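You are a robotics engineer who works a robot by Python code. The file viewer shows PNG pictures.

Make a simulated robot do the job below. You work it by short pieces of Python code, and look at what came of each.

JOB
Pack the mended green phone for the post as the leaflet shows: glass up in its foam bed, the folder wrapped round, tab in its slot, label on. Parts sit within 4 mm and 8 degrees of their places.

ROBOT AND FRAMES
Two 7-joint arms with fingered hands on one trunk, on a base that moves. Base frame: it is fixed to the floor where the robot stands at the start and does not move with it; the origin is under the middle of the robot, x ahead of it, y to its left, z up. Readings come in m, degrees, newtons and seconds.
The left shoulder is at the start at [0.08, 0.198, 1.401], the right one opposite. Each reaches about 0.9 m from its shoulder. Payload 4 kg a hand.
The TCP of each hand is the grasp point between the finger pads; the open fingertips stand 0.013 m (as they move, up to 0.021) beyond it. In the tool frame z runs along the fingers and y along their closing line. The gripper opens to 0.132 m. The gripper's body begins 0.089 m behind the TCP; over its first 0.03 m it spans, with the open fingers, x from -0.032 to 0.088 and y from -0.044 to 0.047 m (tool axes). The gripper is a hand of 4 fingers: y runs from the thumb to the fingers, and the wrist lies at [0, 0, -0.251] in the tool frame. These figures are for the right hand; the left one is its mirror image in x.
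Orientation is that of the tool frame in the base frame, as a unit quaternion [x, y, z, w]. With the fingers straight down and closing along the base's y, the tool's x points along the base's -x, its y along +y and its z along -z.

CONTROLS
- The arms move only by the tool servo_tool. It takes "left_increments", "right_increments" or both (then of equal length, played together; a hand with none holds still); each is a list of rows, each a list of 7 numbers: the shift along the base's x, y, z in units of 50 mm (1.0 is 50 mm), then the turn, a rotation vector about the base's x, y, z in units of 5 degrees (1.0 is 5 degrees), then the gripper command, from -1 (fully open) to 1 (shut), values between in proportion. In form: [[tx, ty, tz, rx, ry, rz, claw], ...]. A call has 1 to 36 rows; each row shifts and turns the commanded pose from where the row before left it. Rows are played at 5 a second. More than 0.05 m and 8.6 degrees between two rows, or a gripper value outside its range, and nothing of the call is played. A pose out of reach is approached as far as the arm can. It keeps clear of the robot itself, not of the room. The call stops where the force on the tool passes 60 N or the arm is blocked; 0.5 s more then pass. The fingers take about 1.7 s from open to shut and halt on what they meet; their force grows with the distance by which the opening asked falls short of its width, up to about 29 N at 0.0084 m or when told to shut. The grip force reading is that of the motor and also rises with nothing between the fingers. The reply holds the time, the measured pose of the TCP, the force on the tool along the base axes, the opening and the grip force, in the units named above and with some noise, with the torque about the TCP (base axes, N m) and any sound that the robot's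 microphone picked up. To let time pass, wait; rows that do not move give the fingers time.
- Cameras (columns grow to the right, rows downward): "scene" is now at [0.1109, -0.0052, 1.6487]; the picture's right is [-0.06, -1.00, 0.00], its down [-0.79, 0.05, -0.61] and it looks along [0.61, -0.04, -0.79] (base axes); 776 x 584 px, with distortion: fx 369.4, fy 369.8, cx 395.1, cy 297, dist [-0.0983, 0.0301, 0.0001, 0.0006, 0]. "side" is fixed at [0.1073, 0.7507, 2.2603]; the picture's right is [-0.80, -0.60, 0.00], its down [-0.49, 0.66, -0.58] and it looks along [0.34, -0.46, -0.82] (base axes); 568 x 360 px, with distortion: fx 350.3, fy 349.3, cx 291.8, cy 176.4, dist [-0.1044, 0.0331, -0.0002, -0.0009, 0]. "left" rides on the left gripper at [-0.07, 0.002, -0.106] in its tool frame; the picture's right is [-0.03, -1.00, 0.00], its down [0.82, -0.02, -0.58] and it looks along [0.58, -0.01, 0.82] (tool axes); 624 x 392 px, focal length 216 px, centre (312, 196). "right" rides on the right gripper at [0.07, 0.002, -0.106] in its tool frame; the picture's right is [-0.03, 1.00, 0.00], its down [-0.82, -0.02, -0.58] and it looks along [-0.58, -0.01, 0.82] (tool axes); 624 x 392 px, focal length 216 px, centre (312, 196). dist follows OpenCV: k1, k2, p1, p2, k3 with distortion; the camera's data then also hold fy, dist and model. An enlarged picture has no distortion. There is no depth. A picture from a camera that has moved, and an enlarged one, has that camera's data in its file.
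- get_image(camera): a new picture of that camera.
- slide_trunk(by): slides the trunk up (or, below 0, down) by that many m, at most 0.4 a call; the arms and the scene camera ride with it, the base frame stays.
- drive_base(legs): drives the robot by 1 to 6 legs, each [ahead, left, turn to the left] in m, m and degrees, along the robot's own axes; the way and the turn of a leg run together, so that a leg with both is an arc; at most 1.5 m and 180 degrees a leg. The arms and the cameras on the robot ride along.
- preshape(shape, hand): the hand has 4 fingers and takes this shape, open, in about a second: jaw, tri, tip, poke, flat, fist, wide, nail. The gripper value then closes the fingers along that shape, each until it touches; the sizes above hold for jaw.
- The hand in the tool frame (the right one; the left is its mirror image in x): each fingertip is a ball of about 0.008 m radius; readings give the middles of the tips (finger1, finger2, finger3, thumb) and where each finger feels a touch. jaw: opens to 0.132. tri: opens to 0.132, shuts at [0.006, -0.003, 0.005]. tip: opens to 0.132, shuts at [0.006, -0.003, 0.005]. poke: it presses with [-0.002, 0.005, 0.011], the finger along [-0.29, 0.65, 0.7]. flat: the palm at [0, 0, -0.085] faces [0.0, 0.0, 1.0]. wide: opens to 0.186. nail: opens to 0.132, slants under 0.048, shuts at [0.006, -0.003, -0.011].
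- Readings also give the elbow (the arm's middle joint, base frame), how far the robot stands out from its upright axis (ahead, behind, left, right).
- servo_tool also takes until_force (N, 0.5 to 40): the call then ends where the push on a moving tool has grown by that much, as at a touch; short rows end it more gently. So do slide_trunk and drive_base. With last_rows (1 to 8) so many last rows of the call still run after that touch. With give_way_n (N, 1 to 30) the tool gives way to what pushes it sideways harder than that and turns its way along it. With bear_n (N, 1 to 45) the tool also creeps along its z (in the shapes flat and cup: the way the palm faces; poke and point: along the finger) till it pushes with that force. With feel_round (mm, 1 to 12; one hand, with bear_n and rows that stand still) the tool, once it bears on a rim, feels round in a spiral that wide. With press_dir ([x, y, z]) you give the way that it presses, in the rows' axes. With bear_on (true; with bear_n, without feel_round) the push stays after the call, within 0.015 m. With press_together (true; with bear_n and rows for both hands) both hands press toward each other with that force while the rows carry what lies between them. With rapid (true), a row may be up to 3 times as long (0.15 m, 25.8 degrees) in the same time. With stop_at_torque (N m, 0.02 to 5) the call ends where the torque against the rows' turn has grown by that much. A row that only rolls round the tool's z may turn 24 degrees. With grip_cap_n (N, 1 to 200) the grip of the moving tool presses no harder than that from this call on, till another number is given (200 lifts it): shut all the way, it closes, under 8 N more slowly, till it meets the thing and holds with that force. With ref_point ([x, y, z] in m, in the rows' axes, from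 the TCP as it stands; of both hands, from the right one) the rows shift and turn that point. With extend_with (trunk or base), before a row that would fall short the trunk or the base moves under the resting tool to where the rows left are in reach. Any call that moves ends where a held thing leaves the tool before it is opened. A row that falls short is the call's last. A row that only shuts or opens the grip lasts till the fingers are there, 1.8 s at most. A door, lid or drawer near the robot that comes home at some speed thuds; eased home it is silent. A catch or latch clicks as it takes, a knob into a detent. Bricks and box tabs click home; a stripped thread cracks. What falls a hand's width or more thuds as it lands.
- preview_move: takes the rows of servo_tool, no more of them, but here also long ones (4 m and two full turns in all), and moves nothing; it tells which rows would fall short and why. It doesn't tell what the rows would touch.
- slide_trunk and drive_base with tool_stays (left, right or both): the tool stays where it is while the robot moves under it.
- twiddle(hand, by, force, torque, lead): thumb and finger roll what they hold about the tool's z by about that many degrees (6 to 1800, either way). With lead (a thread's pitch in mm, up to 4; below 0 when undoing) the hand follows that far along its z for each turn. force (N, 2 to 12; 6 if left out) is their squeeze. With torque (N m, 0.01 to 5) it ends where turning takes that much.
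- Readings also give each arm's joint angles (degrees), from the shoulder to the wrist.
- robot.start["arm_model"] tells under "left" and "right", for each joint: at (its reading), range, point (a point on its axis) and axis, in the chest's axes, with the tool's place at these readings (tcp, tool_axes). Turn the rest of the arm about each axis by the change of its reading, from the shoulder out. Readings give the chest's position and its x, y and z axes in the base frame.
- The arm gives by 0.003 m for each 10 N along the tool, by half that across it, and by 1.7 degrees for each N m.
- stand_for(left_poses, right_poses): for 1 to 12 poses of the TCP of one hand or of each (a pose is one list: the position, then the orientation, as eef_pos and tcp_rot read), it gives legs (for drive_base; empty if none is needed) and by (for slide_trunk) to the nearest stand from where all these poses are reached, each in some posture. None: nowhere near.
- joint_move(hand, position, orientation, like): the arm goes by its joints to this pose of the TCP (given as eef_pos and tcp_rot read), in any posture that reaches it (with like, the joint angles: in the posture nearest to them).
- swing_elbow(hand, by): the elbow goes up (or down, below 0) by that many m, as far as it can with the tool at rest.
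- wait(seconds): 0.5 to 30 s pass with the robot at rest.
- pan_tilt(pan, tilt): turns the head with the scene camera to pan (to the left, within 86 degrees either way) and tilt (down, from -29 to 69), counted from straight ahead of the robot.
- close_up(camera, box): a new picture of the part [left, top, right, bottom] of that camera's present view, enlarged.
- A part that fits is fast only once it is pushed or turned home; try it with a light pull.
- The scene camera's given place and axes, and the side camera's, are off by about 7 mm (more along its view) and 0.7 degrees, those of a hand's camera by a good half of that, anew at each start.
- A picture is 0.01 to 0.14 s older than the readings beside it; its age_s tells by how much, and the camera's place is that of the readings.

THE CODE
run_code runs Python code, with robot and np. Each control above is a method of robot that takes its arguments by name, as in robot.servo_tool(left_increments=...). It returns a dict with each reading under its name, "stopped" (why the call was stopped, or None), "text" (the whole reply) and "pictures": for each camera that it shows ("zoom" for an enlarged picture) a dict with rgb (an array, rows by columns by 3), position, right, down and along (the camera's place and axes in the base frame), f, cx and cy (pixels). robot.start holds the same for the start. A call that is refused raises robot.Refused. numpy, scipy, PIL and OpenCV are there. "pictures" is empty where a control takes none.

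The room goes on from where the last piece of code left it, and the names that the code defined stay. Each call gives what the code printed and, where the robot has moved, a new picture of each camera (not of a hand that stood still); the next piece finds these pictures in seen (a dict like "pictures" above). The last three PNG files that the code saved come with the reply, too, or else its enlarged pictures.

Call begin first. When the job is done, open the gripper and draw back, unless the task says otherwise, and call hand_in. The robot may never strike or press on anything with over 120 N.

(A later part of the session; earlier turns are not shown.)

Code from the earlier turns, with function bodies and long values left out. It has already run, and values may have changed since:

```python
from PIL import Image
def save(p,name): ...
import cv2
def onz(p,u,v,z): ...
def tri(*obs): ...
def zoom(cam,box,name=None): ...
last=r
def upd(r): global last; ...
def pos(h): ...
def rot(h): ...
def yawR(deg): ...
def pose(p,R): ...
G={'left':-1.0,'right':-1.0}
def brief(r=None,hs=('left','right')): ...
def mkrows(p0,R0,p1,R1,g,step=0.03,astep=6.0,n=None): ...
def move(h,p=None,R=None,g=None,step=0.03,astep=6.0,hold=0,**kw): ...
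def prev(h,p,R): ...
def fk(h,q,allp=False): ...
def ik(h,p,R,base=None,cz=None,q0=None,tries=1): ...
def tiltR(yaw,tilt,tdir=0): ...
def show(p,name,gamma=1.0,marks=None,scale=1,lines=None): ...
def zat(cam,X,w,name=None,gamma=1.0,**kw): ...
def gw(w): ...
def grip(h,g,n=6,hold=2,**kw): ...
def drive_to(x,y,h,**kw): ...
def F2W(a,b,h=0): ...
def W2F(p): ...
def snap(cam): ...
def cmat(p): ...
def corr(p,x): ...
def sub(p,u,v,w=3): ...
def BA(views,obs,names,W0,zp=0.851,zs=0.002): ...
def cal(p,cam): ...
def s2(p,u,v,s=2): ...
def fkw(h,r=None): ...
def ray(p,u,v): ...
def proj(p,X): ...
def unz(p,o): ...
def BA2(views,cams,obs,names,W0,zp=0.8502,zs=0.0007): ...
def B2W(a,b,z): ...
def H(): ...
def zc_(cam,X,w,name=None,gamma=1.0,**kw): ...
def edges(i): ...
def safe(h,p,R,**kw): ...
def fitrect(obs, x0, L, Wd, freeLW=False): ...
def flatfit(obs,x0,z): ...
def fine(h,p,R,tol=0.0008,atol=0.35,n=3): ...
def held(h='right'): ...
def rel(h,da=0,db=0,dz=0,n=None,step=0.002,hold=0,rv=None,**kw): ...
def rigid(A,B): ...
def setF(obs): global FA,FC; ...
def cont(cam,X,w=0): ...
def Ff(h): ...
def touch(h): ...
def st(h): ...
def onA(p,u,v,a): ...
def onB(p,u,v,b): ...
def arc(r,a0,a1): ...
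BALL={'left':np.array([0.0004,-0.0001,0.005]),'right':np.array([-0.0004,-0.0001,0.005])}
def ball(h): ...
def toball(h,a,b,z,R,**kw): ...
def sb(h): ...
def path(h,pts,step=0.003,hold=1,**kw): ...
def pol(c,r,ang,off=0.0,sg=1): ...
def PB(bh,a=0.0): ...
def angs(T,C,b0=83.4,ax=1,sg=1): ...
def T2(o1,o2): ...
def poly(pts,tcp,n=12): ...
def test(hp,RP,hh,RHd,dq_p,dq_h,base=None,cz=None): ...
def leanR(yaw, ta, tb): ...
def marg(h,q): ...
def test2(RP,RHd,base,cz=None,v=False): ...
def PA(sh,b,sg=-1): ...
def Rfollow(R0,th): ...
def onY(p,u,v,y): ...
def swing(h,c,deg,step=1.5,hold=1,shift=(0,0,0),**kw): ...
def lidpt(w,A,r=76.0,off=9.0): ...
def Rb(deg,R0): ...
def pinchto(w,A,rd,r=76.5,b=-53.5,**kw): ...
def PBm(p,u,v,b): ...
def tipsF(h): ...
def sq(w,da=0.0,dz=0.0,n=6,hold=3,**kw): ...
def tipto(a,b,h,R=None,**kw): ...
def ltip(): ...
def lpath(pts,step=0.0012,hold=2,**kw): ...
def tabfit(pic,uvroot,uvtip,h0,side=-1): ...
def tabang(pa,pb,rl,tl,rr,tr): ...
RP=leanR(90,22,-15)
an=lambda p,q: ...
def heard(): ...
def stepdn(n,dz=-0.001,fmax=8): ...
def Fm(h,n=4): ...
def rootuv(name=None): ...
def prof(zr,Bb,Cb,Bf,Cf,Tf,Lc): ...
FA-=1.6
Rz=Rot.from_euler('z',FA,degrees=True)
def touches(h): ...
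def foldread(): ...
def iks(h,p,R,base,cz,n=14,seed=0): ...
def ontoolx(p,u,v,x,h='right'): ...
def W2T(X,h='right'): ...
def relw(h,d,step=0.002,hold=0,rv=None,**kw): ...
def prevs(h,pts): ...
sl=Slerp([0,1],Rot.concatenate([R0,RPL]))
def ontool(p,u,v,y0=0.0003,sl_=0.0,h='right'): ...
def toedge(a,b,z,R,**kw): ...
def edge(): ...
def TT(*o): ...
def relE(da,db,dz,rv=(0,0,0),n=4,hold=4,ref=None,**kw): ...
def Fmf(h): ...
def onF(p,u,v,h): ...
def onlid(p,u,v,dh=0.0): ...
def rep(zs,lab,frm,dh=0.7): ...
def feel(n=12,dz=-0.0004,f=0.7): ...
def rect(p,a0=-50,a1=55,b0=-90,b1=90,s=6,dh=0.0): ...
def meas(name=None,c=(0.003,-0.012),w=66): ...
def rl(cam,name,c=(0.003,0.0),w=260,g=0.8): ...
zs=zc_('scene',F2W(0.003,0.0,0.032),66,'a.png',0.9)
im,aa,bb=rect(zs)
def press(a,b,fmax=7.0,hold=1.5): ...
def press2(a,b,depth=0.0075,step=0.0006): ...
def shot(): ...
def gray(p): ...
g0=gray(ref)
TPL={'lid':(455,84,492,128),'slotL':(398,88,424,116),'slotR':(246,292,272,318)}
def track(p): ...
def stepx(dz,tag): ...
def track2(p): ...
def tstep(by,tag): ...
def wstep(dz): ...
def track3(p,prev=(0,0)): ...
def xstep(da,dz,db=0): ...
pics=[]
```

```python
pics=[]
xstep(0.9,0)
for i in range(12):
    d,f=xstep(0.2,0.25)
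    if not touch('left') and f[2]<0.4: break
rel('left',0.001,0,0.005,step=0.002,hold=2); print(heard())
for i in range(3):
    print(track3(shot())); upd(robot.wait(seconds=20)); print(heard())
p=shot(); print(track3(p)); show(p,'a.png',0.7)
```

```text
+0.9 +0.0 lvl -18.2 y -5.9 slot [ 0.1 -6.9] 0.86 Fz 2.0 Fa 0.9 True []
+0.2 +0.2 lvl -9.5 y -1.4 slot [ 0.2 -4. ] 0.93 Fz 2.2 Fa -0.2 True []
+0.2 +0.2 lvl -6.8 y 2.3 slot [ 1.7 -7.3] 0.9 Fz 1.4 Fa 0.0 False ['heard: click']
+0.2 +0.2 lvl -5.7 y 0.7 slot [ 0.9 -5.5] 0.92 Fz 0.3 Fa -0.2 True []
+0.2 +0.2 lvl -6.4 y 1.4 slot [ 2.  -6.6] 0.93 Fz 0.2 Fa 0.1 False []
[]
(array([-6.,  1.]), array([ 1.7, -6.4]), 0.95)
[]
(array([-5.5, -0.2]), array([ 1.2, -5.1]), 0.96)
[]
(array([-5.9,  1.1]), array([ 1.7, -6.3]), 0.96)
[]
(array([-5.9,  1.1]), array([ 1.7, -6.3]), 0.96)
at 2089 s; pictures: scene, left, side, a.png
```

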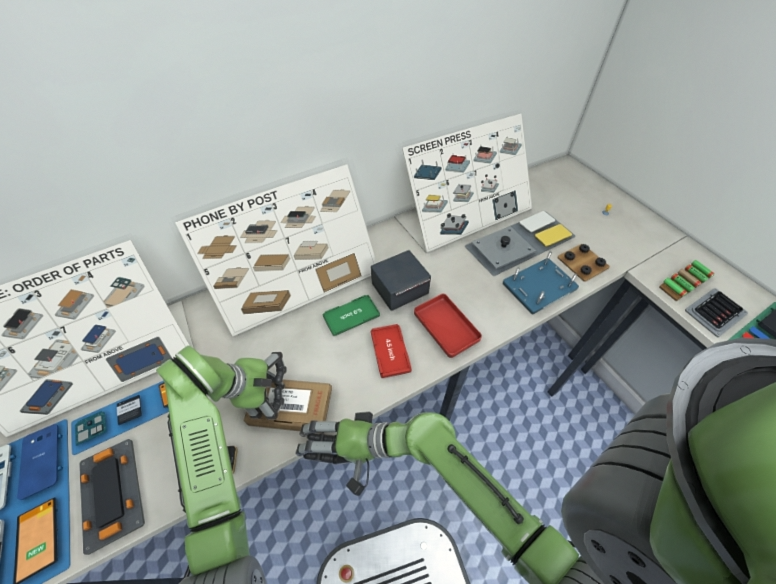

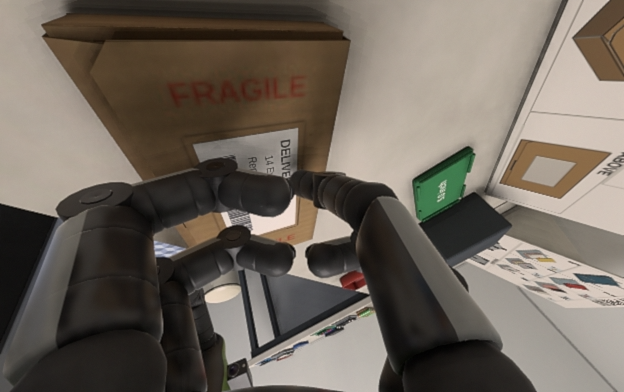

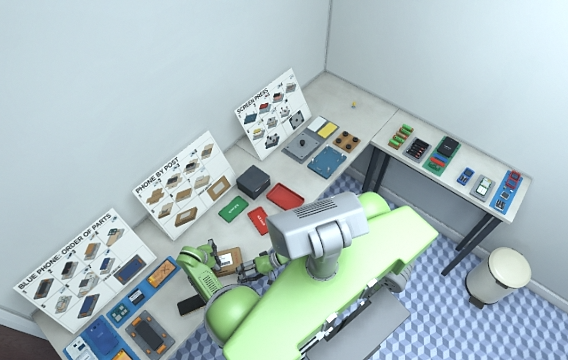

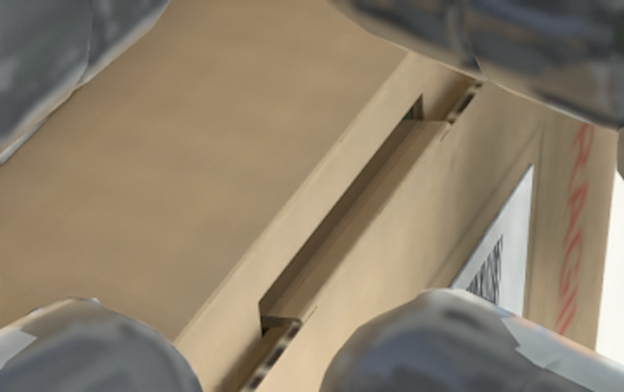

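```python
rel('left',0,0,0.006,step=0.003)
toball('left',-0.021,0.032,0.052,RP,step=0.008)
toball('left',-0.021,0.032,0.0432,RP,step=0.003,hold=3)
pics=[]
for cyc in range(2):
    print('cycle',cyc)
    for i in range(16):
        d,f=xstep(0,-0.5)
        if f[2]>2.0: break
    upd(robot.wait(seconds=5))
    for i in range(24):
        d,f=xstep(0,0.25)
        if not touch('left') and f[2]<0.35: break
    xstep(0,0.6)
rel('left',0,0,0.008,step=0.002,hold=2); print(heard())
p=shot(); print(track3(p)); show(p,'a.png',0.7)
```

```text
cycle 0
+0.0 -0.5 lvl -4.7 y -0.4 slot [ 1.  -4.2] 0.99 Fz 0.0 Fa 0.3 False []
+0.0 -0.5 lvl -4.9 y -0.0 slot [ 1.1 -4.6] 0.99 Fz -0.4 Fa -0.0 False []
+0.0 -0.5 lvl -4.7 y 0.2 slot [ 1.  -4.7] 0.99 Fz 0.3 Fa -0.1 False []
+0.0 -0.5 lvl -5.6 y 0.2 slot [ 1.  -4.9] 0.99 Fz 0.4 Fa 0.0 True []
+0.0 -0.5 lvl -19.9 y -8.1 slot [-0.9 -3.9] 0.9 Fz 1.5 Fa -0.6 True ['heard: click']
+0.0 -0.5 lvl -23.2 y -9.6 slot [-1.  -4.8] 0.83 Fz 1.3 Fa -0.2 True []
+0.0 -0.5 lvl -21.9 y -9.9 slot [-1.1 -4. ] 0.84 Fz 1.2 Fa -0.1 True []
+0.0 -0.5 lvl -24.9 y -11.6 slot [-1.9 -4.2] 0.74 Fz 2.5 Fa 0.2 True []
+0.0 +0.2 lvl -25.3 y -11.5 slot [-1.8 -3.8] 0.74 Fz 3.3 Fa -0.7 True []
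+0.0 +0.2 lvl -24.6 y -11.3 slot [-2.3 -3.4] 0.75 Fz 2.2 Fa -0.5 True []
+0.0 +0.2 lvl -25.3 y -11.4 slot [-1.8 -3.9] 0.75 Fz 2.3 Fa 0.0 True []
+0.0 +0.2 lvl -25.4 y -10.3 slot [-1.2 -5.3] 0.74 Fz 2.0 Fa 0.2 True []
+0.0 +0.2 lvl -25.1 y -11.4 slot [-1.7 -2.6] 0.74 Fz 1.7 Fa 0.0 True []
+0.0 +0.2 lvl -16.9 y -6.7 slot [-0.2 -4.3] 0.93 Fz 0.8 Fa -0.3 True []
+0.0 +0.2 lvl -17.2 y -5.6 slot [-0.  -4.9] 0.94 Fz 1.2 Fa -0.1 True []
+0.0 +0.2 lvl -25.7 y -10.2 slot [-1.  -4.7] 0.75 Fz 1.4 Fa -0.1 True []
+0.0 +0.2 lvl -16.2 y -5.5 slot [ 0.2 -4.6] 0.95 Fz 0.9 Fa -0.3 True []
+0.0 +0.2 lvl -20.1 y -9.0 slot [-1.1 -3.4] 0.88 Fz 1.7 Fa 0.0 True []
+0.0 +0.2 lvl -7.8 y -0.2 slot [ 1.1 -4.6] 0.99 Fz 0.3 Fa 0.2 True []
+0.0 +0.2 lvl -9.2 y -2.9 slot [ 0.3 -3.8] 0.99 Fz 1.2 Fa -0.2 True []
+0.0 +0.2 lvl -9.7 y -2.8 slot [ 0.2 -3.7] 0.99 Fz 1.0 Fa 0.1 True []
+0.0 +0.2 lvl -9.2 y -2.9 slot [ 0.3 -3.7] 0.99 Fz 1.2 Fa 0.0 True []
+0.0 +0.2 lvl -7.3 y -1.1 slot [ 0.8 -4.3] 0.99 Fz 0.5 Fa -0.0 False []
+0.0 +0.2 lvl -7.7 y -0.1 slot [ 1.1 -4.6] 0.99 Fz 0.1 Fa -0.1 False []
+0.0 +0.6 lvl -7.0 y -0.0 slot [ 0.8 -4.3] 0.99 Fz -0.5 Fa -0.1 False []
cycle 1
+0.0 -0.5 lvl -7.3 y -0.6 slot [ 1.  -4.7] 0.99 Fz 0.2 Fa 0.3 False []
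+0.0 -0.5 lvl -6.8 y -0.6 slot [ 0.9 -4.1] 0.99 Fz 0.1 Fa -0.2 False []
+0.0 -0.5 lvl -7.6 y 0.1 slot [ 0.8 -4.1] 0.99 Fz 0.8 Fa -0.1 True []
+0.0 -0.5 lvl -17.3 y -5.6 slot [ 0.2 -4.7] 0.94 Fz 1.0 Fa -0.1 True []
+0.0 -0.5 lvl -18.2 y -6.3 slot [-0.1 -5. ] 0.92 Fz 1.0 Fa -0.1 True []
+0.0 -0.5 lvl -20.2 y -8.3 slot [-0.9 -2.9] 0.88 Fz 1.6 Fa -0.4 True []
+0.0 -0.5 lvl -24.2 y -11.8 slot [-1.7 -2.9] 0.75 Fz 1.5 Fa 0.2 True []
+0.0 -0.5 lvl -24.9 y -10.9 slot [-2.  -2.2] 0.74 Fz 1.8 Fa 0.2 True []
+0.0 -0.5 lvl -24.2 y -11.8 slot [-1.9 -3. ] 0.74 Fz 2.9 Fa -0.1 True []
+0.0 +0.2 lvl -24.9 y -10.8 slot [-2.3 -3.5] 0.74 Fz 3.5 Fa -0.3 True []
+0.0 +0.2 lvl -25.4 y -10.7 slot [-1.9 -2.7] 0.73 Fz 3.8 Fa -0.5 True []
+0.0 +0.2 lvl -25.2 y -10.6 slot [-1.8 -2.6] 0.74 Fz 3.9 Fa -0.3 True []
+0.0 +0.2 lvl -24.6 y -10.6 slot [-2. -2.] 0.74 Fz 2.5 Fa -0.6 True []
+0.0 +0.2 lvl -25.0 y -10.3 slot [-1.9 -2.6] 0.74 Fz 2.6 Fa -0.5 True []
+0.0 +0.2 lvl -24.6 y -10.5 slot [-2.1 -2. ] 0.74 Fz 3.0 Fa -0.5 True []
+0.0 +0.2 lvl -24.4 y -11.3 slot [-2.  -3.2] 0.74 Fz 1.3 Fa -0.2 True []
+0.0 +0.2 lvl -25.1 y -10.2 slot [-1.1 -4. ] 0.74 Fz 2.1 Fa 0.2 True []
+0.0 +0.2 lvl -24.5 y -11.3 slot [-1.6 -3.6] 0.75 Fz 1.8 Fa 0.4 True []
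+0.0 +0.2 lvl -18.0 y -5.3 slot [ 0.1 -4.6] 0.93 Fz 0.7 Fa -0.1 True []
+0.0 +0.2 lvl -20.3 y -7.5 slot [-0.8 -3.7] 0.88 Fz 1.3 Fa -0.3 True []
+0.0 +0.2 lvl -17.3 y -7.0 slot [-0.8 -3. ] 0.92 Fz 0.7 Fa -0.1 True []
+0.0 +0.2 lvl -18.4 y -5.8 slot [ 0.1 -4.5] 0.92 Fz 0.7 Fa 0.1 True []
+0.0 +0.2 lvl -14.4 y -3.6 slot [ 0.1 -3.7] 0.97 Fz 0.8 Fa -0.3 True []
+0.0 +0.2 lvl -14.2 y -3.5 slot [ 0.2 -3.6] 0.96 Fz 1.0 Fa 0.5 True []
+0.0 +0.2 lvl -11.9 y -2.1 slot [-0.1 -3. ] 0.98 Fz 1.0 Fa -0.3 True []
+0.0 +0.2 lvl -8.3 y -1.9 slot [ 0.2 -3. ] 0.99 Fz 0.2 Fa -0.1 False []
+0.0 +0.6 lvl -8.3 y -1.9 slot [ 0.1 -3.1] 0.99 Fz 0.0 Fa 0.0 False []
[]
(array([-8.9, -0.1]), array([ 0.8, -4. ]), 0.99)
at 2176 s; pictures: scene, left, side, a.png
```

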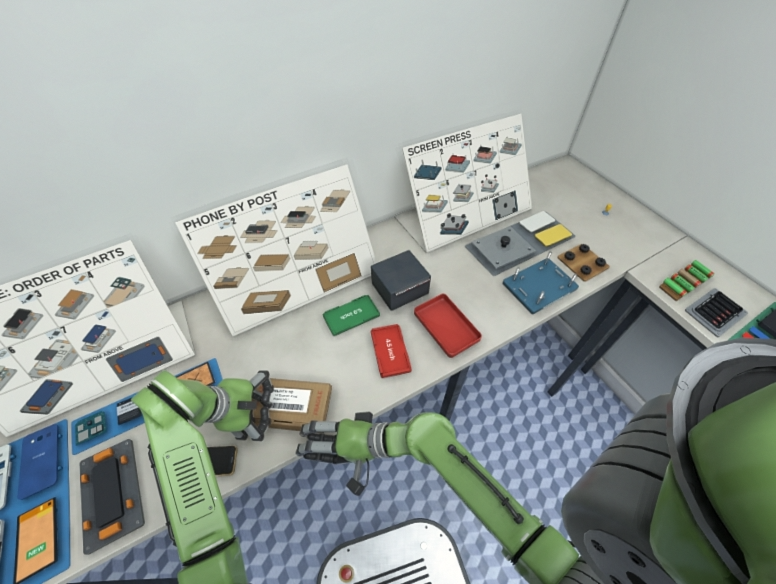

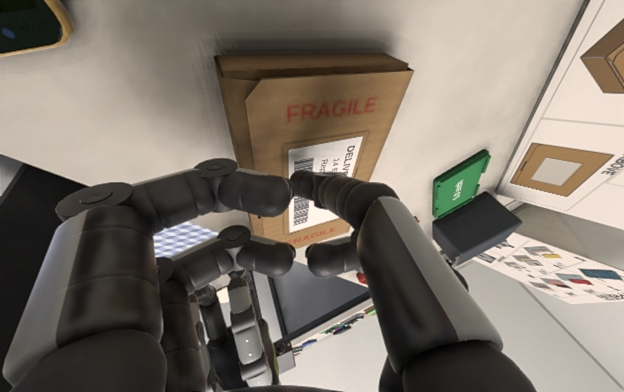

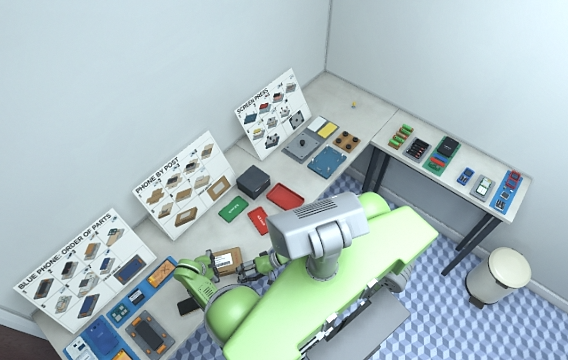

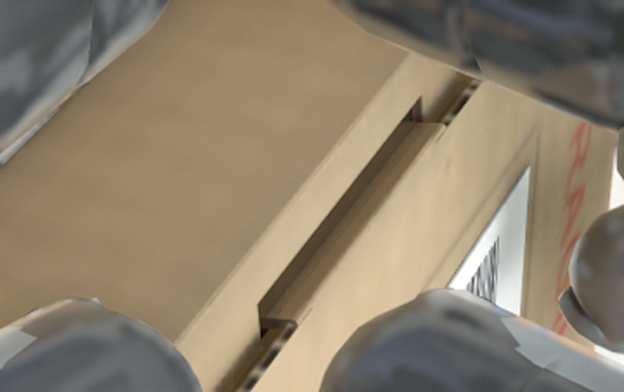

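```python
def cycle(hold=30,fm=2.5):
    hs=[]
    toball('left',-0.021,0.032,0.0432,RP,step=0.002,hold=3); hs+=heard()
    for i in range(18):
        rel('left',0,0,-0.0005,step=0.002,hold=4); hs+=heard()
        if Fmf('left')[2]>fm: break
    upd(robot.wait(seconds=hold)); hs+=heard(); print('held',Fmf('left'),track3(shot())[0],hs)
    hs=[];k=0
    for i in range(34):
        rel('left',0,0,0.00025,step=0.002,hold=4); hs+=heard()
        k=k+1 if (not touch('left') and Fmf('left')[2]<0.4) else 0
        if k>=3: break
    rel('left',0,0,0.003,step=0.0005,hold=3); hs+=heard()
    print('seat',[track3(shot())[0] for j in range(2)],hs)
cycle(30); cycle(30)
show(shot(),'a.png',0.7)
```

```text
held [-0.1 -0.2  2.9] [-24.6  -9.4] []
seat [array([-10.9,  -0.7]), array([-10.9,  -0.7])] []
held [-0.1 -0.1  4.2] [-25.8  -7.1] []
seat [array([-12.9,  -1. ]), array([-12.9,  -1. ])] []
at 2305 s; pictures: scene, left, side, a.png
```

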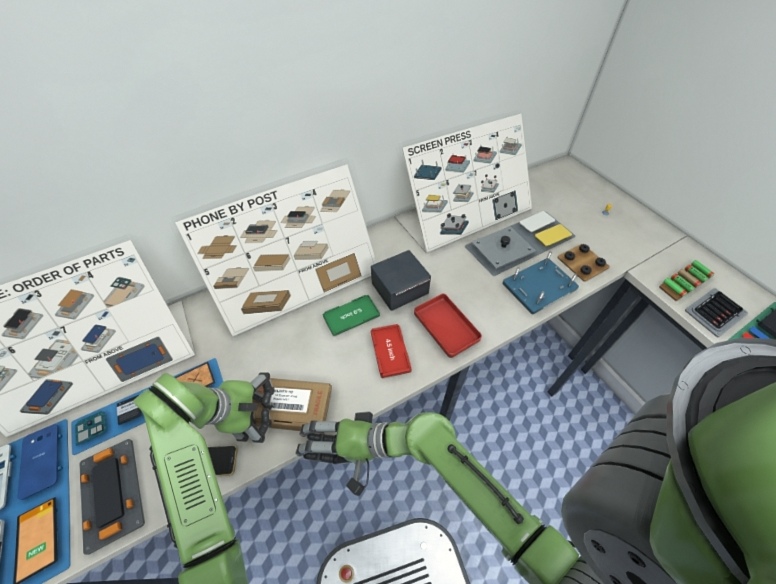

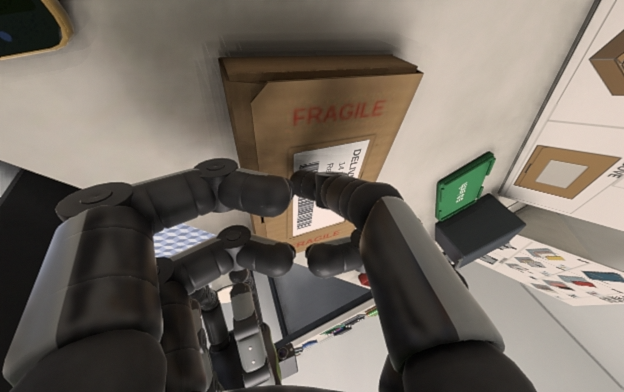

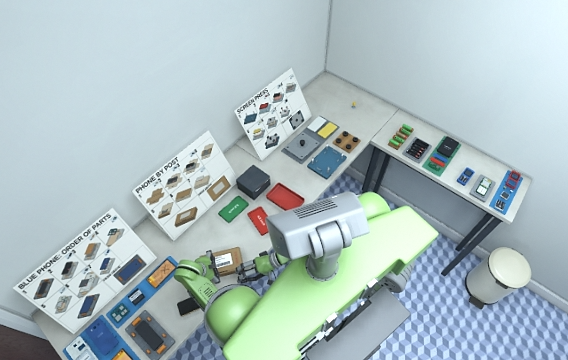

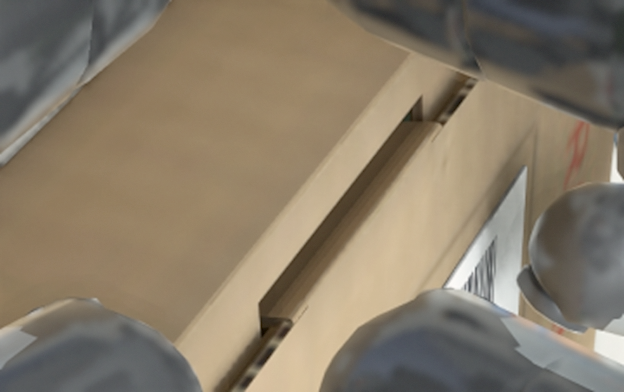

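```python
for c in range(4): cycle(30,3.0)
show(shot(),'a.png',0.7)
```

```text
held [-0.  -0.5  2.9] [-24.8  -6.9] []
seat [array([-15.4,  -0.5]), array([-15.4,  -0.5])] []
held [-0.1  0.2  3.9] [-25.1  -6.2] []
seat [array([-16.8,  -1.5]), array([-17.7,  -0.2])] []
held [ 0.3 -0.2  3.4] [-25.2  -5.4] []
seat [array([-17.6,  -1.3]), array([-17.6,  -1.4])] []
held [ 0.2 -0.2  4.8] [-25.   -5.1] []
seat [array([-18.9,  -1.8]), array([-18.9,  -1.8])] []
at 2564 s; pictures: scene, side, a.png
```

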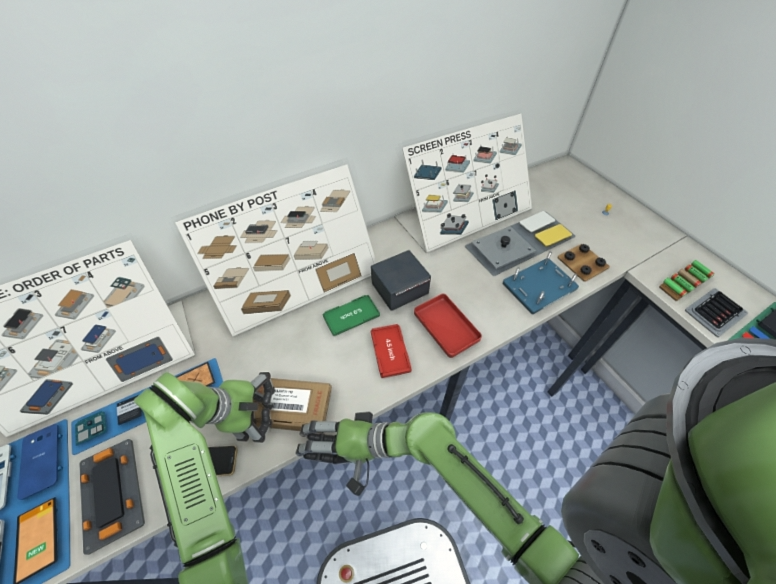

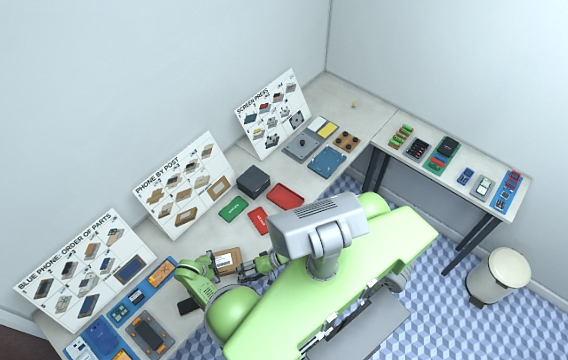

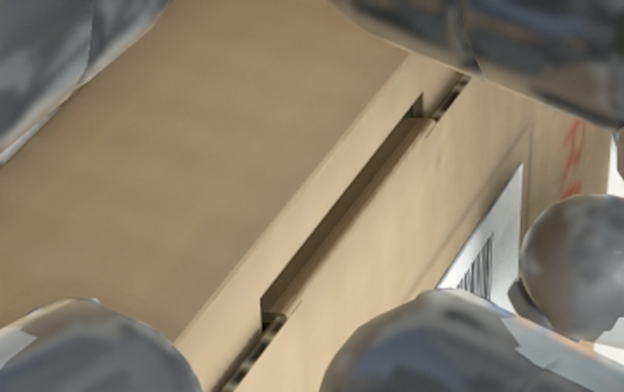

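```python
rel('left',0,0,0.03,step=0.005,hold=2); print(heard())
for i in range(5):
    print(last['t'],[track3(shot())[0] for j in range(2)],heard())
    if i<4: upd(robot.wait(seconds=30))
show(shot(),'a.png',0.7)
```

```text
[]
2565.4 [array([-18.8,  -1.8]), array([-18.8,  -1.8])] []
2595.4 [array([-19.5,  -0.8]), array([-19.5,  -0.7])] []
2625.4 [array([-18.8,  -1.8]), array([-18.8,  -1.8])] []
2655.4 [array([-18.8,  -1.8]), array([-18.8,  -1.8])] []
2685.4 [array([-18.8,  -1.7]), array([-18.8,  -1.7])] []
at 2685 s; pictures: scene, left, side, a.png
```

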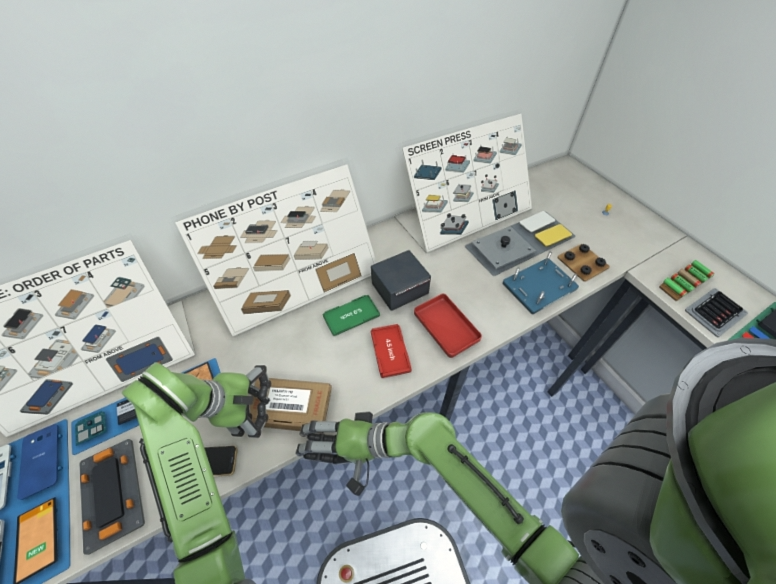

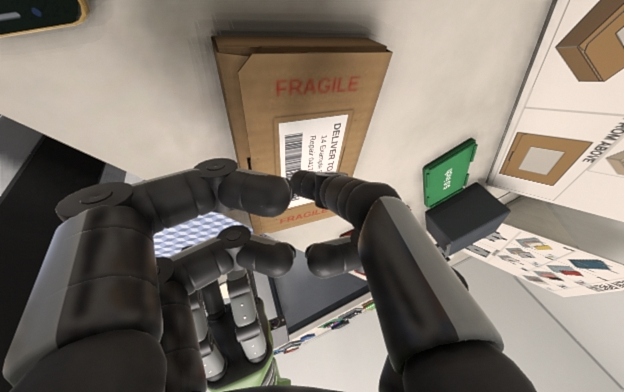

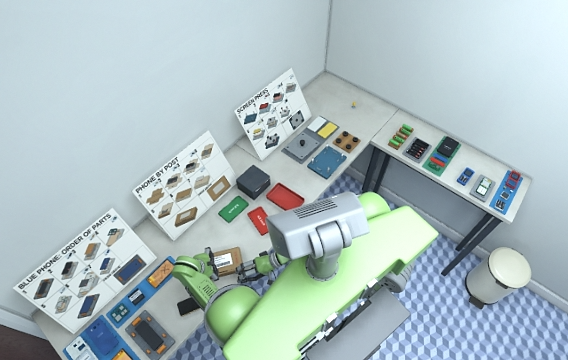

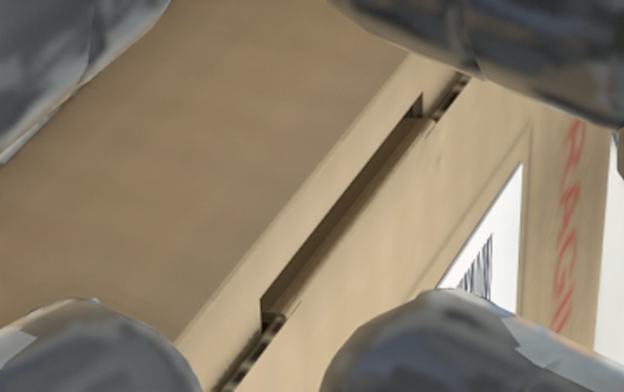

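```python
rel('right',-0.005,-0.02,0.04,step=0.008)
safe('right',F2W(-0.04,-0.20,0.19),rot('right'),step=0.02)
rel('left',0,0,0.05,step=0.012)
toball('left',-0.03,0.16,0.22,RP,step=0.02,hold=1)
grip('right',-1,n=6,hold=3)
upd(robot.preshape(shape='jaw',hand='left')); G['left']=-1
grip('left',-1,n=2,hold=3)
print(last['left_grip_width'],last['right_grip_width'],touch('left'),touch('right'),heard(),last['stops so far'])
print((W2F(pos('left'))*1000).round(),(W2F(pos('right'))*1000).round())
zs=zc_('scene',F2W(0.0,0.0,0.025),96,'a.png',0.9)
im,aa,bb=rect(zs,a0=-60,a1=60,b0=-95,b1=95); Image.fromarray(im).save('b.png')
z2=zc_('side',F2W(0.0,0.0,0.025),70,'c.png',0.9)
```

```text
NOT MOVED: right hand would fall short: row 3, 4 (row 3: the arm would meet the robot's body; short by 0.023 m and 0.0 degrees; another posture of the arm reaches the last pose; with extend_with the robot looks for a place from which the rows are in reach)
Traceback (most recent call last):
  File "code331", line 2, in <module>
    safe('right',F2W(-0.04,-0.20,0.19),rot('right'),step=0.02)
    ~~~~^^^^^^^^^^^^^^^^^^^^^^^^^^^^^^^^^^^^^^^^^^^^^^^^^^^^^^
  File "code45", line 5, in safe
    print('NOT MOVED:',t.split('\n')[0]); raise RuntimeError('reach')
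                                          ^^^^^^^^^^^^^^^^^^^^^^^^^^^
RuntimeError: reach
at 2687 s; pictures: scene, right, side
```

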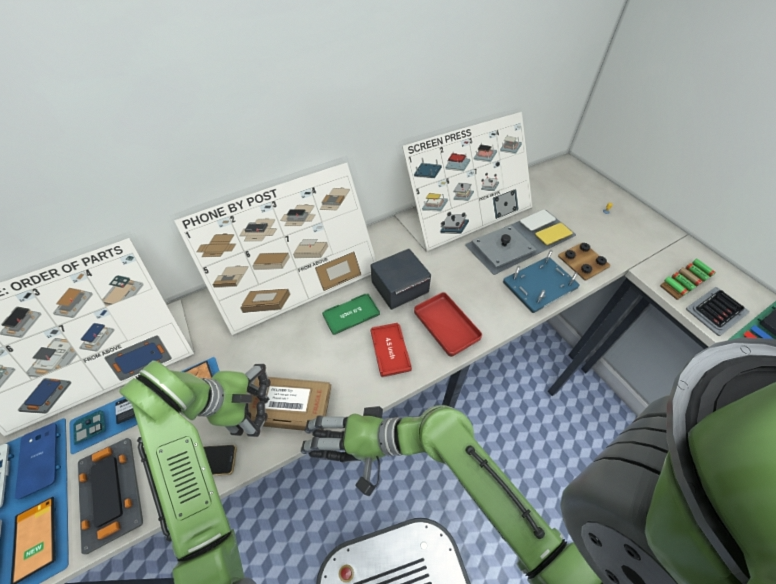

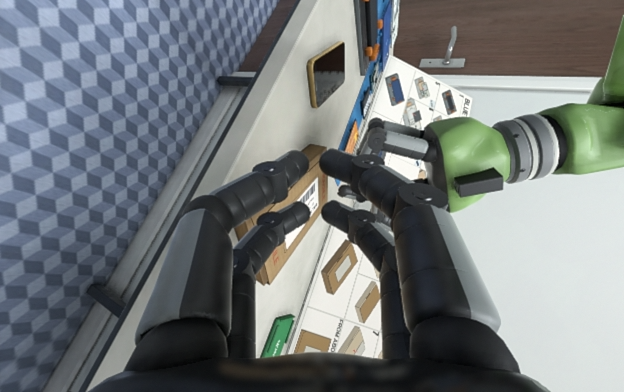

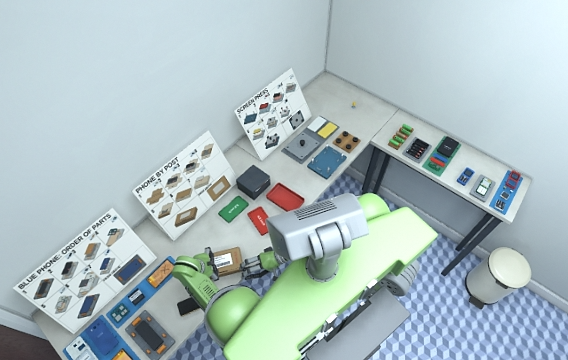

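```python
rel('left',0,0,0.05,step=0.012)
toball('left',-0.03,0.16,0.22,RP,step=0.02,hold=1)
pts=[(F2W(-0.04,-0.10,0.125),rot('right')),(F2W(0.02,-0.12,0.14),rot('right')),(np.array([0.69,0.28,1.03]),sl(0.5))]
t=prevs('right',pts); print(t.split('\n')[0])
if t.startswith('every'):
    for q,Q in pts:
        safe('right',q,Q,step=0.015,astep=3); print(last['right_elbow'],Ff('right'),heard())
```

```text
8
every row is in reach
[0.1338, 0.3107, 1.111] [-0.4 -0.1 -0.8] []
[0.1787, 0.3084, 1.0989] [ 0.4 -0.5  0. ] []
[0.1946, 0.3013, 1.1035] [-1.1 -0.1 -0.1] []
at 2696 s; pictures: scene, right, left, side
```

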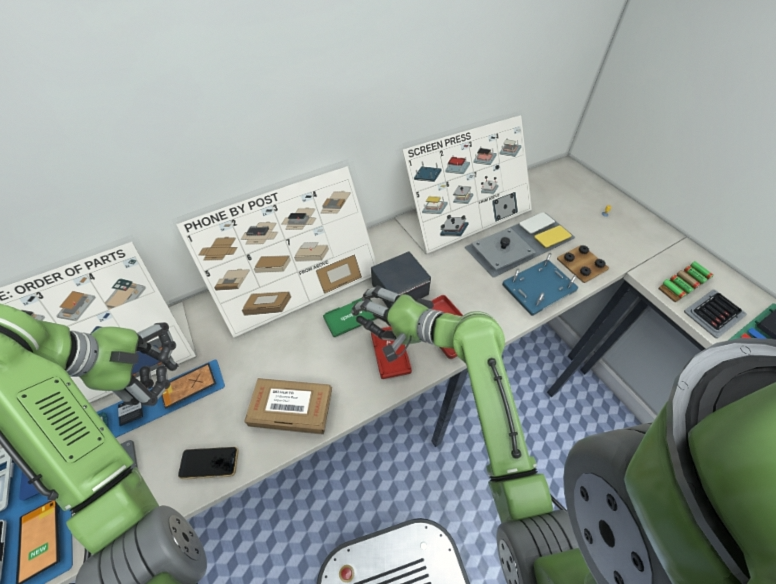

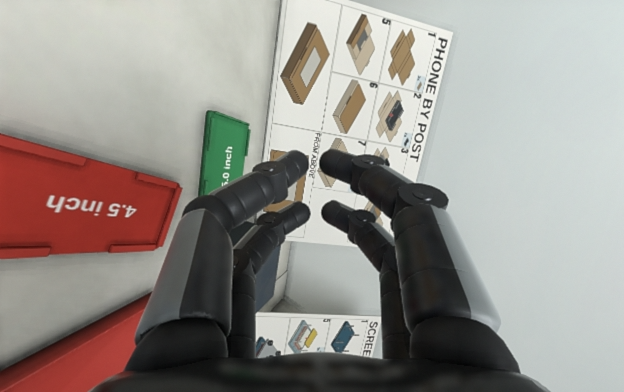

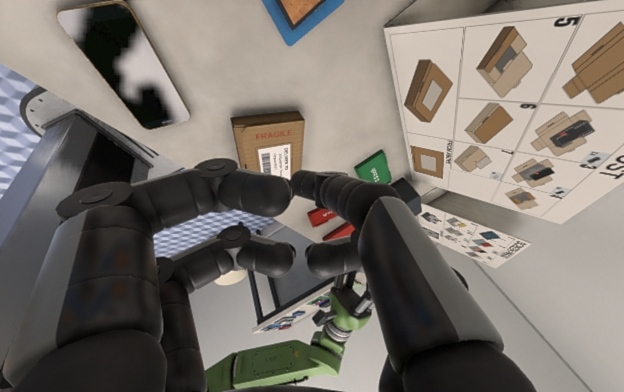

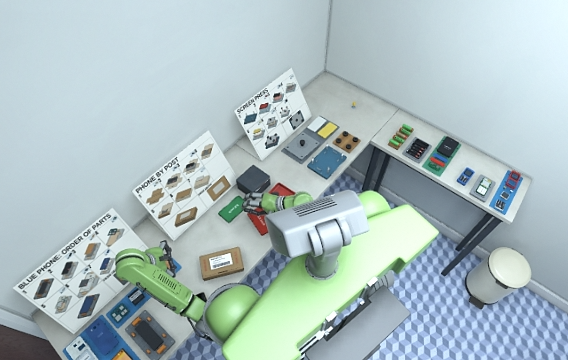

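```python
grip('right',-1,n=6,hold=3)
upd(robot.preshape(shape='jaw',hand='left')); G['left']=-1
grip('left',-1,n=2,hold=3)
print(last['left_grip_width'],last['right_grip_width'],touch('left'),touch('right'),heard(),last['stops so far'])
zs=zc_('scene',F2W(0.0,0.0,0.025),100,'a.png',0.9)
im,aa,bb=rect(zs,a0=-60,a1=60,b0=-95,b1=95); Image.fromarray(im).save('b.png')
z=robot.close_up(camera='scene',box=[165,160,405,341])['pictures']['zoom']; show(z,'c.png')
```

```text
0.1319 0.132 [] [] [] 1
at 2703 s; pictures: scene, right, left, side, a.png, b.png, c.png
```

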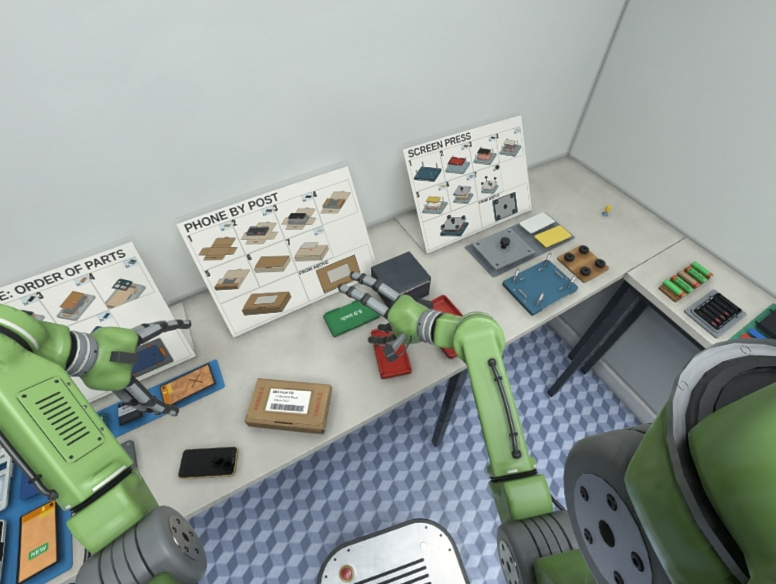

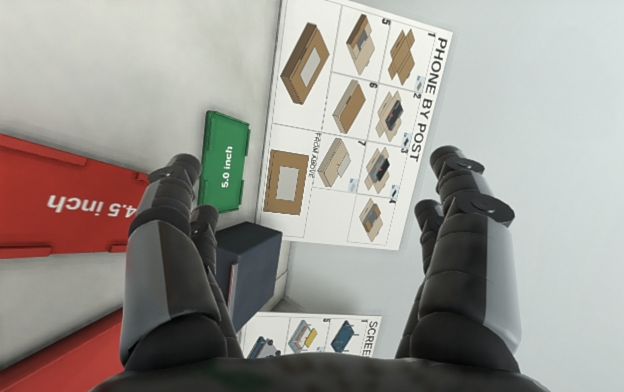

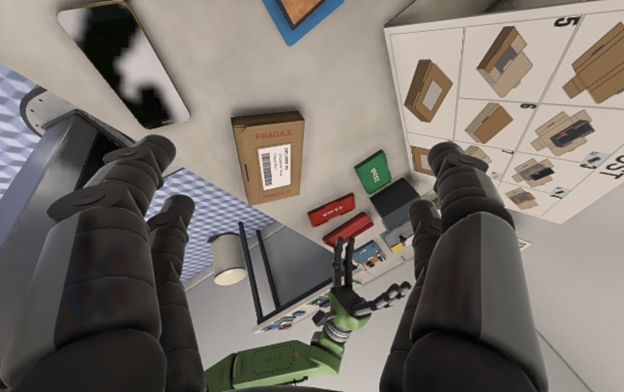

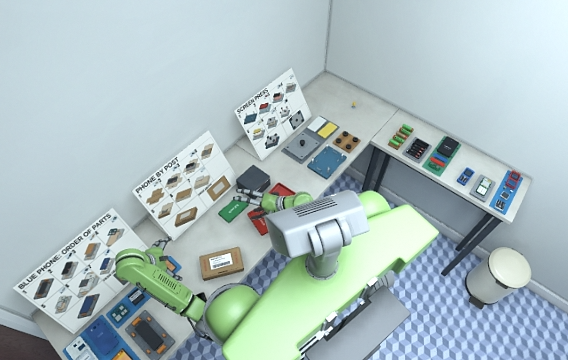

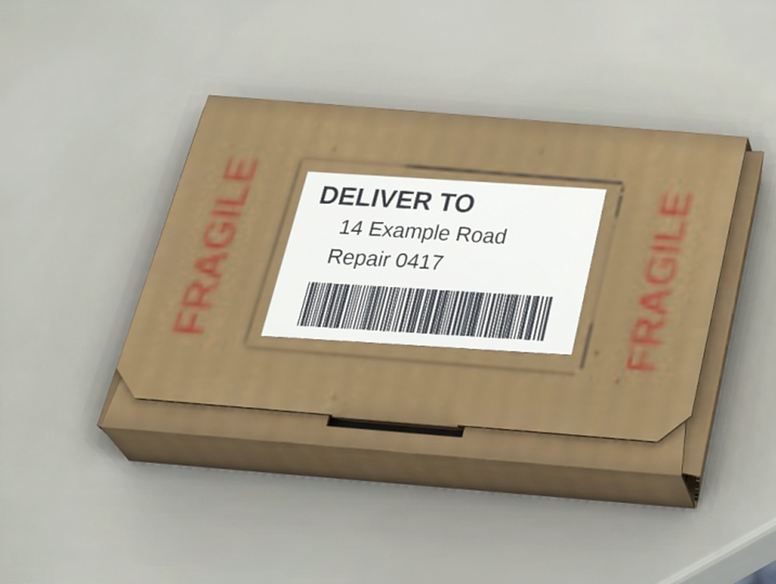

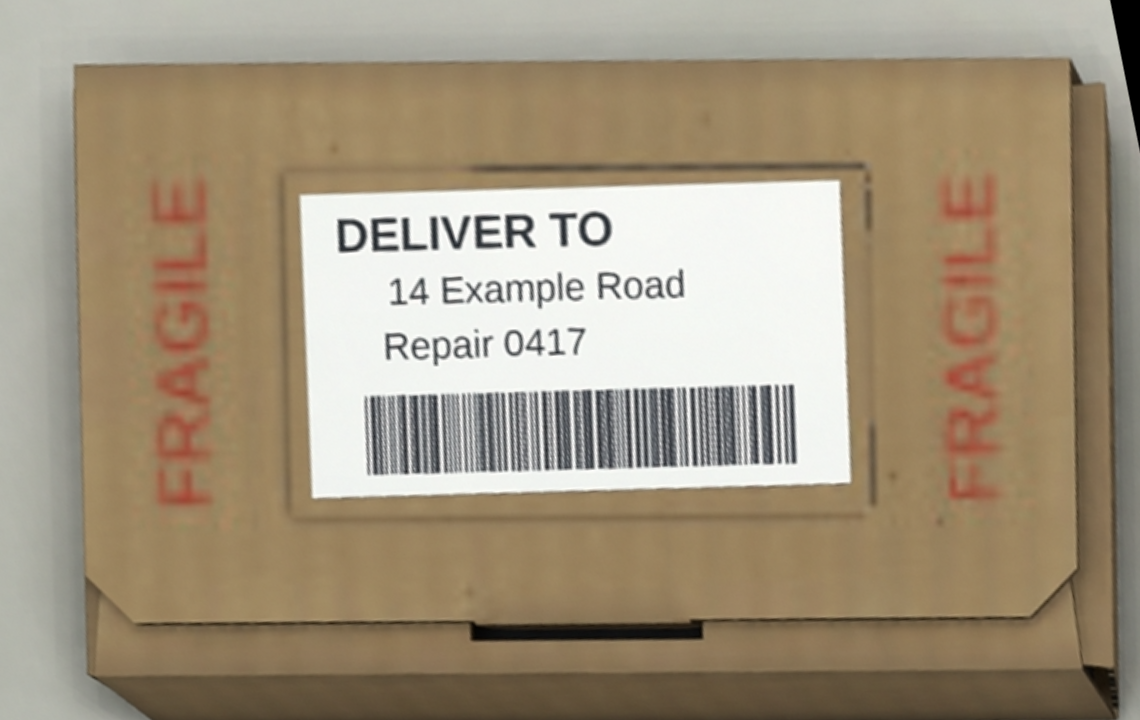

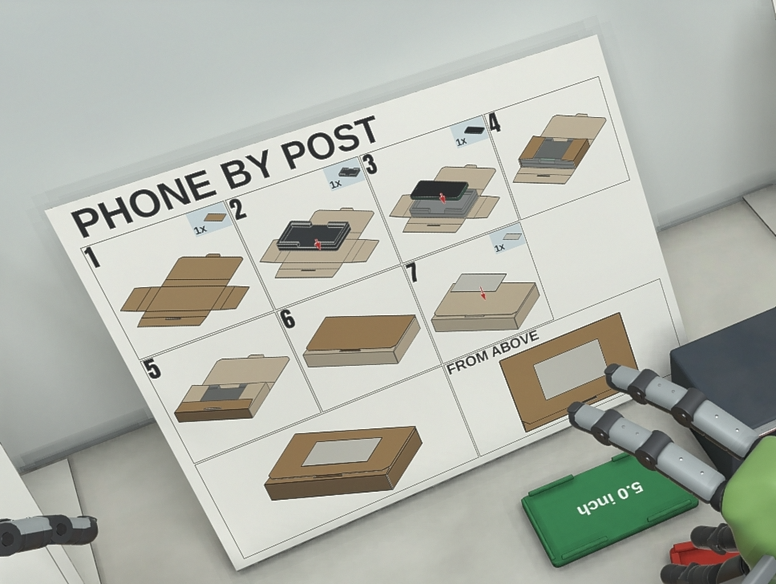

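```python
zR=zc_('scene',F2W(-0.045,-0.085,0.016),30,'a.png',0.75)
zL=zc_('scene',F2W(-0.045,0.082,0.016),30,'b.png',0.75)
zC=zc_('left',F2W(-0.0,0.085,0.016),100,'c.png',0.6)
print((W2F(zR['position'])*1000).round(),(W2F(zC['position'])*1000).round())
```

```text
[-277. -254.  787.] [-62. 246. 297.]
at 2703 s; pictures: a.png, b.png, c.png
```

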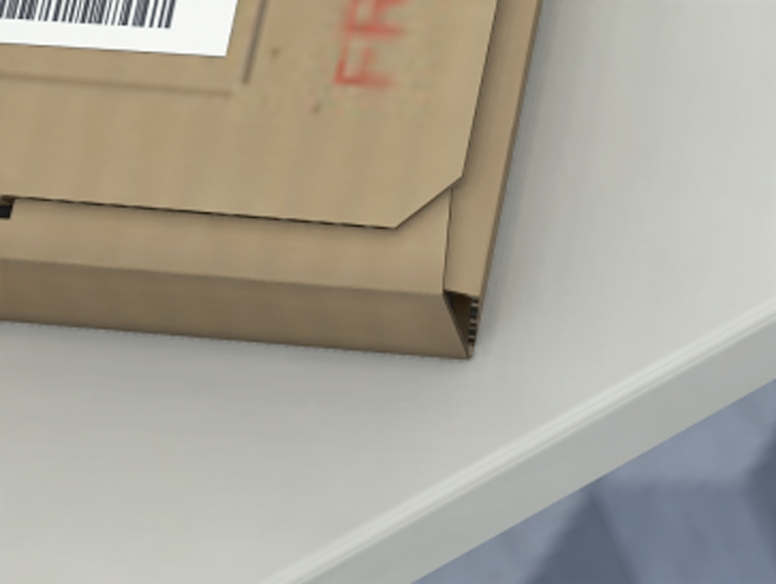

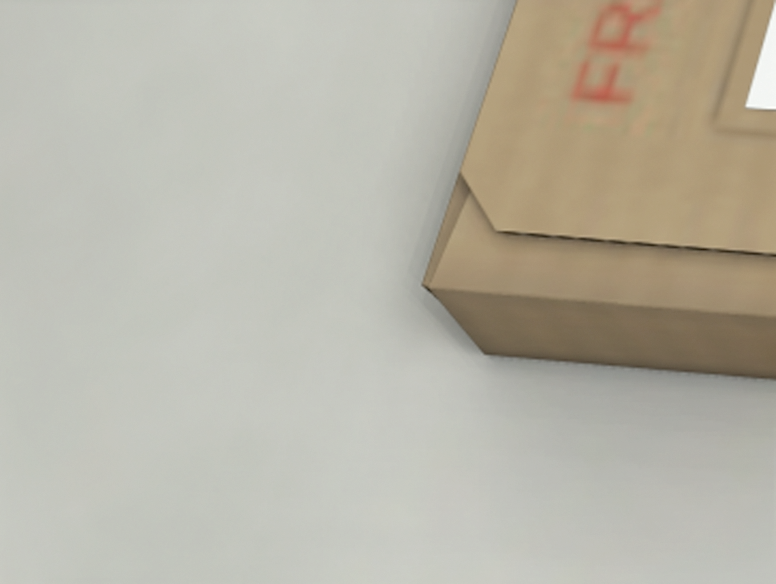

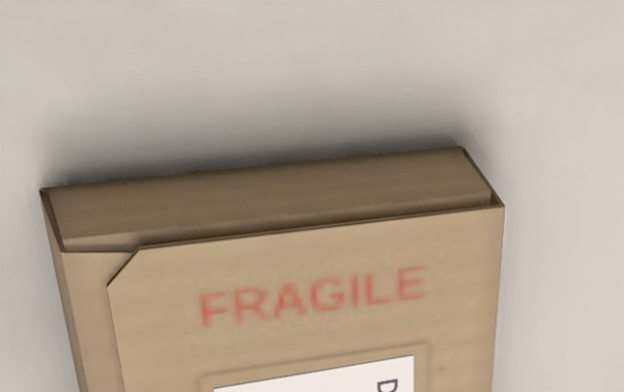

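```python
def onA(p,u,v,a):
    o,d=ray(p,u,v); o=W2F(o); d=Rz.inv().apply(d); return ((o+d*(a/1000-o[0])/d[0])*1000).round(1)
b0=onF(zR,469,358,0); print('front wall base R',b0,'top',onF(zR,442,292,29))
e0=onF(zR,475,356,0.5); print('end wall base R',e0,'top',[onF(zR,480,297,h) for h in (24,26,28)],onA(zR,480,297,e0[0]+1))
b1=onF(zL,486,354,0); print('front wall base L',b1,'top',onF(zL,431,290,29),'end wall top',[onF(zL,422,285,h) for h in (24,26,28)])
print('left wall by 2 cams',TT((zL,422,285),(zC,66,246)),'base',onF(zC,45,187,0),onF(zC,460,146,0),'top back',onF(zC,490,194,26))
```

```text
front wall base R [-50.3 -83.8   0. ] top [-50.  -84.4  29. ]
end wall base R [-50.1 -84.7   0.5] top [array([-48.7, -88.8,  24. ]), array([-49.3, -89.2,  26. ]), array([-49.9, -89.6,  28. ])] [-49.1 -89.   25.2]
front wall base L [-51.7  82.1   0. ] top [-51.9  80.6  29. ] end wall top [array([-49.8,  84.3,  24. ]), array([-50.4,  83.4,  26. ]), array([-51. ,  82.5,  28. ])]
left wall by 2 cams (array([-49.5,  83.1,  26.3]), [0.001, 0.001]) base [-49.4  81.9   0. ] [49.1 82.6  0. ] top back [47.5 84.4 26. ]
at 2703 s; pictures: none, as the robot has not moved
```

```python
for h in ('right','left'):
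    upd(robot.preshape(shape='poke',hand=h)); G[h]=-1
    grip(h,1.0,n=4,hold=4)
print(last['right_fingertips'],last['left_fingertips'])
RQ=tiltR(FA,35,FA+90); print((Rz.inv()*RQ).as_matrix().round(2))
def bp(h,a,b,z,R): return F2W(a,b,z)-R.apply(BALL[h])
for tl in (35,45):
    Q=tiltR(FA,tl,FA+90)
    print(tl,prevs('right',[(bp('right',0.0,-0.12,0.12,Q),Q),(bp('right',0.0,-0.108,0.02,Q),Q),(bp('right',0.0,-0.088,0.02,Q),Q)]))
print(prevs('left',[(bp('left',0.0,0.105,0.09,RP),RP),(bp('left',0.0,0.10,0.02,RP),RP),(bp('left',0.0,0.088,0.02,RP),RP)]))
```

```text
[[0.0181, 0.0117, -0.0339], [-0.0184, 0.0114, -0.0338], [-0.0178, -0.0104, -0.0336], [0.0002, -0.0003, 0.0062]] [[-0.0183, 0.0106, -0.0333], [0.0176, 0.0114, -0.0329], [0.0182, -0.0114, -0.033], [-0.0004, -0.0003, 0.0062]]
[[-1.   -0.    0.  ]
 [ 0.    0.82  0.57]
 [-0.    0.57 -0.82]]
10
35 every row is in reach
right fingertips at the last pose, as now bent (base frame): [[0.59, 0.426, 0.906], [0.619, 0.404, 0.906], [0.608, 0.39, 0.894], [0.613, 0.425, 0.868]]
9
45 every row is in reach
right fingertips at the last pose, as now bent (base frame): [[0.586, 0.421, 0.904], [0.615, 0.399, 0.904], [0.605, 0.387, 0.888], [0.613, 0.426, 0.868]]
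6
left hand would fall short: row 5 (row 5: joint 5 at its end (1 is at the shoulder); short by 0.006 m and 0.0 degrees; another posture of the arm reaches the last pose; with extend_with the robot looks for a place from which the rows are in reach)
left fingertips at the last pose, as now bent (base frame): [[0.714, 0.599, 0.897], [0.692, 0.572, 0.906], [0.709, 0.561, 0.914], [0.717, 0.564, 0.87]]
at 2739 s; pictures: scene, right, left, side
```

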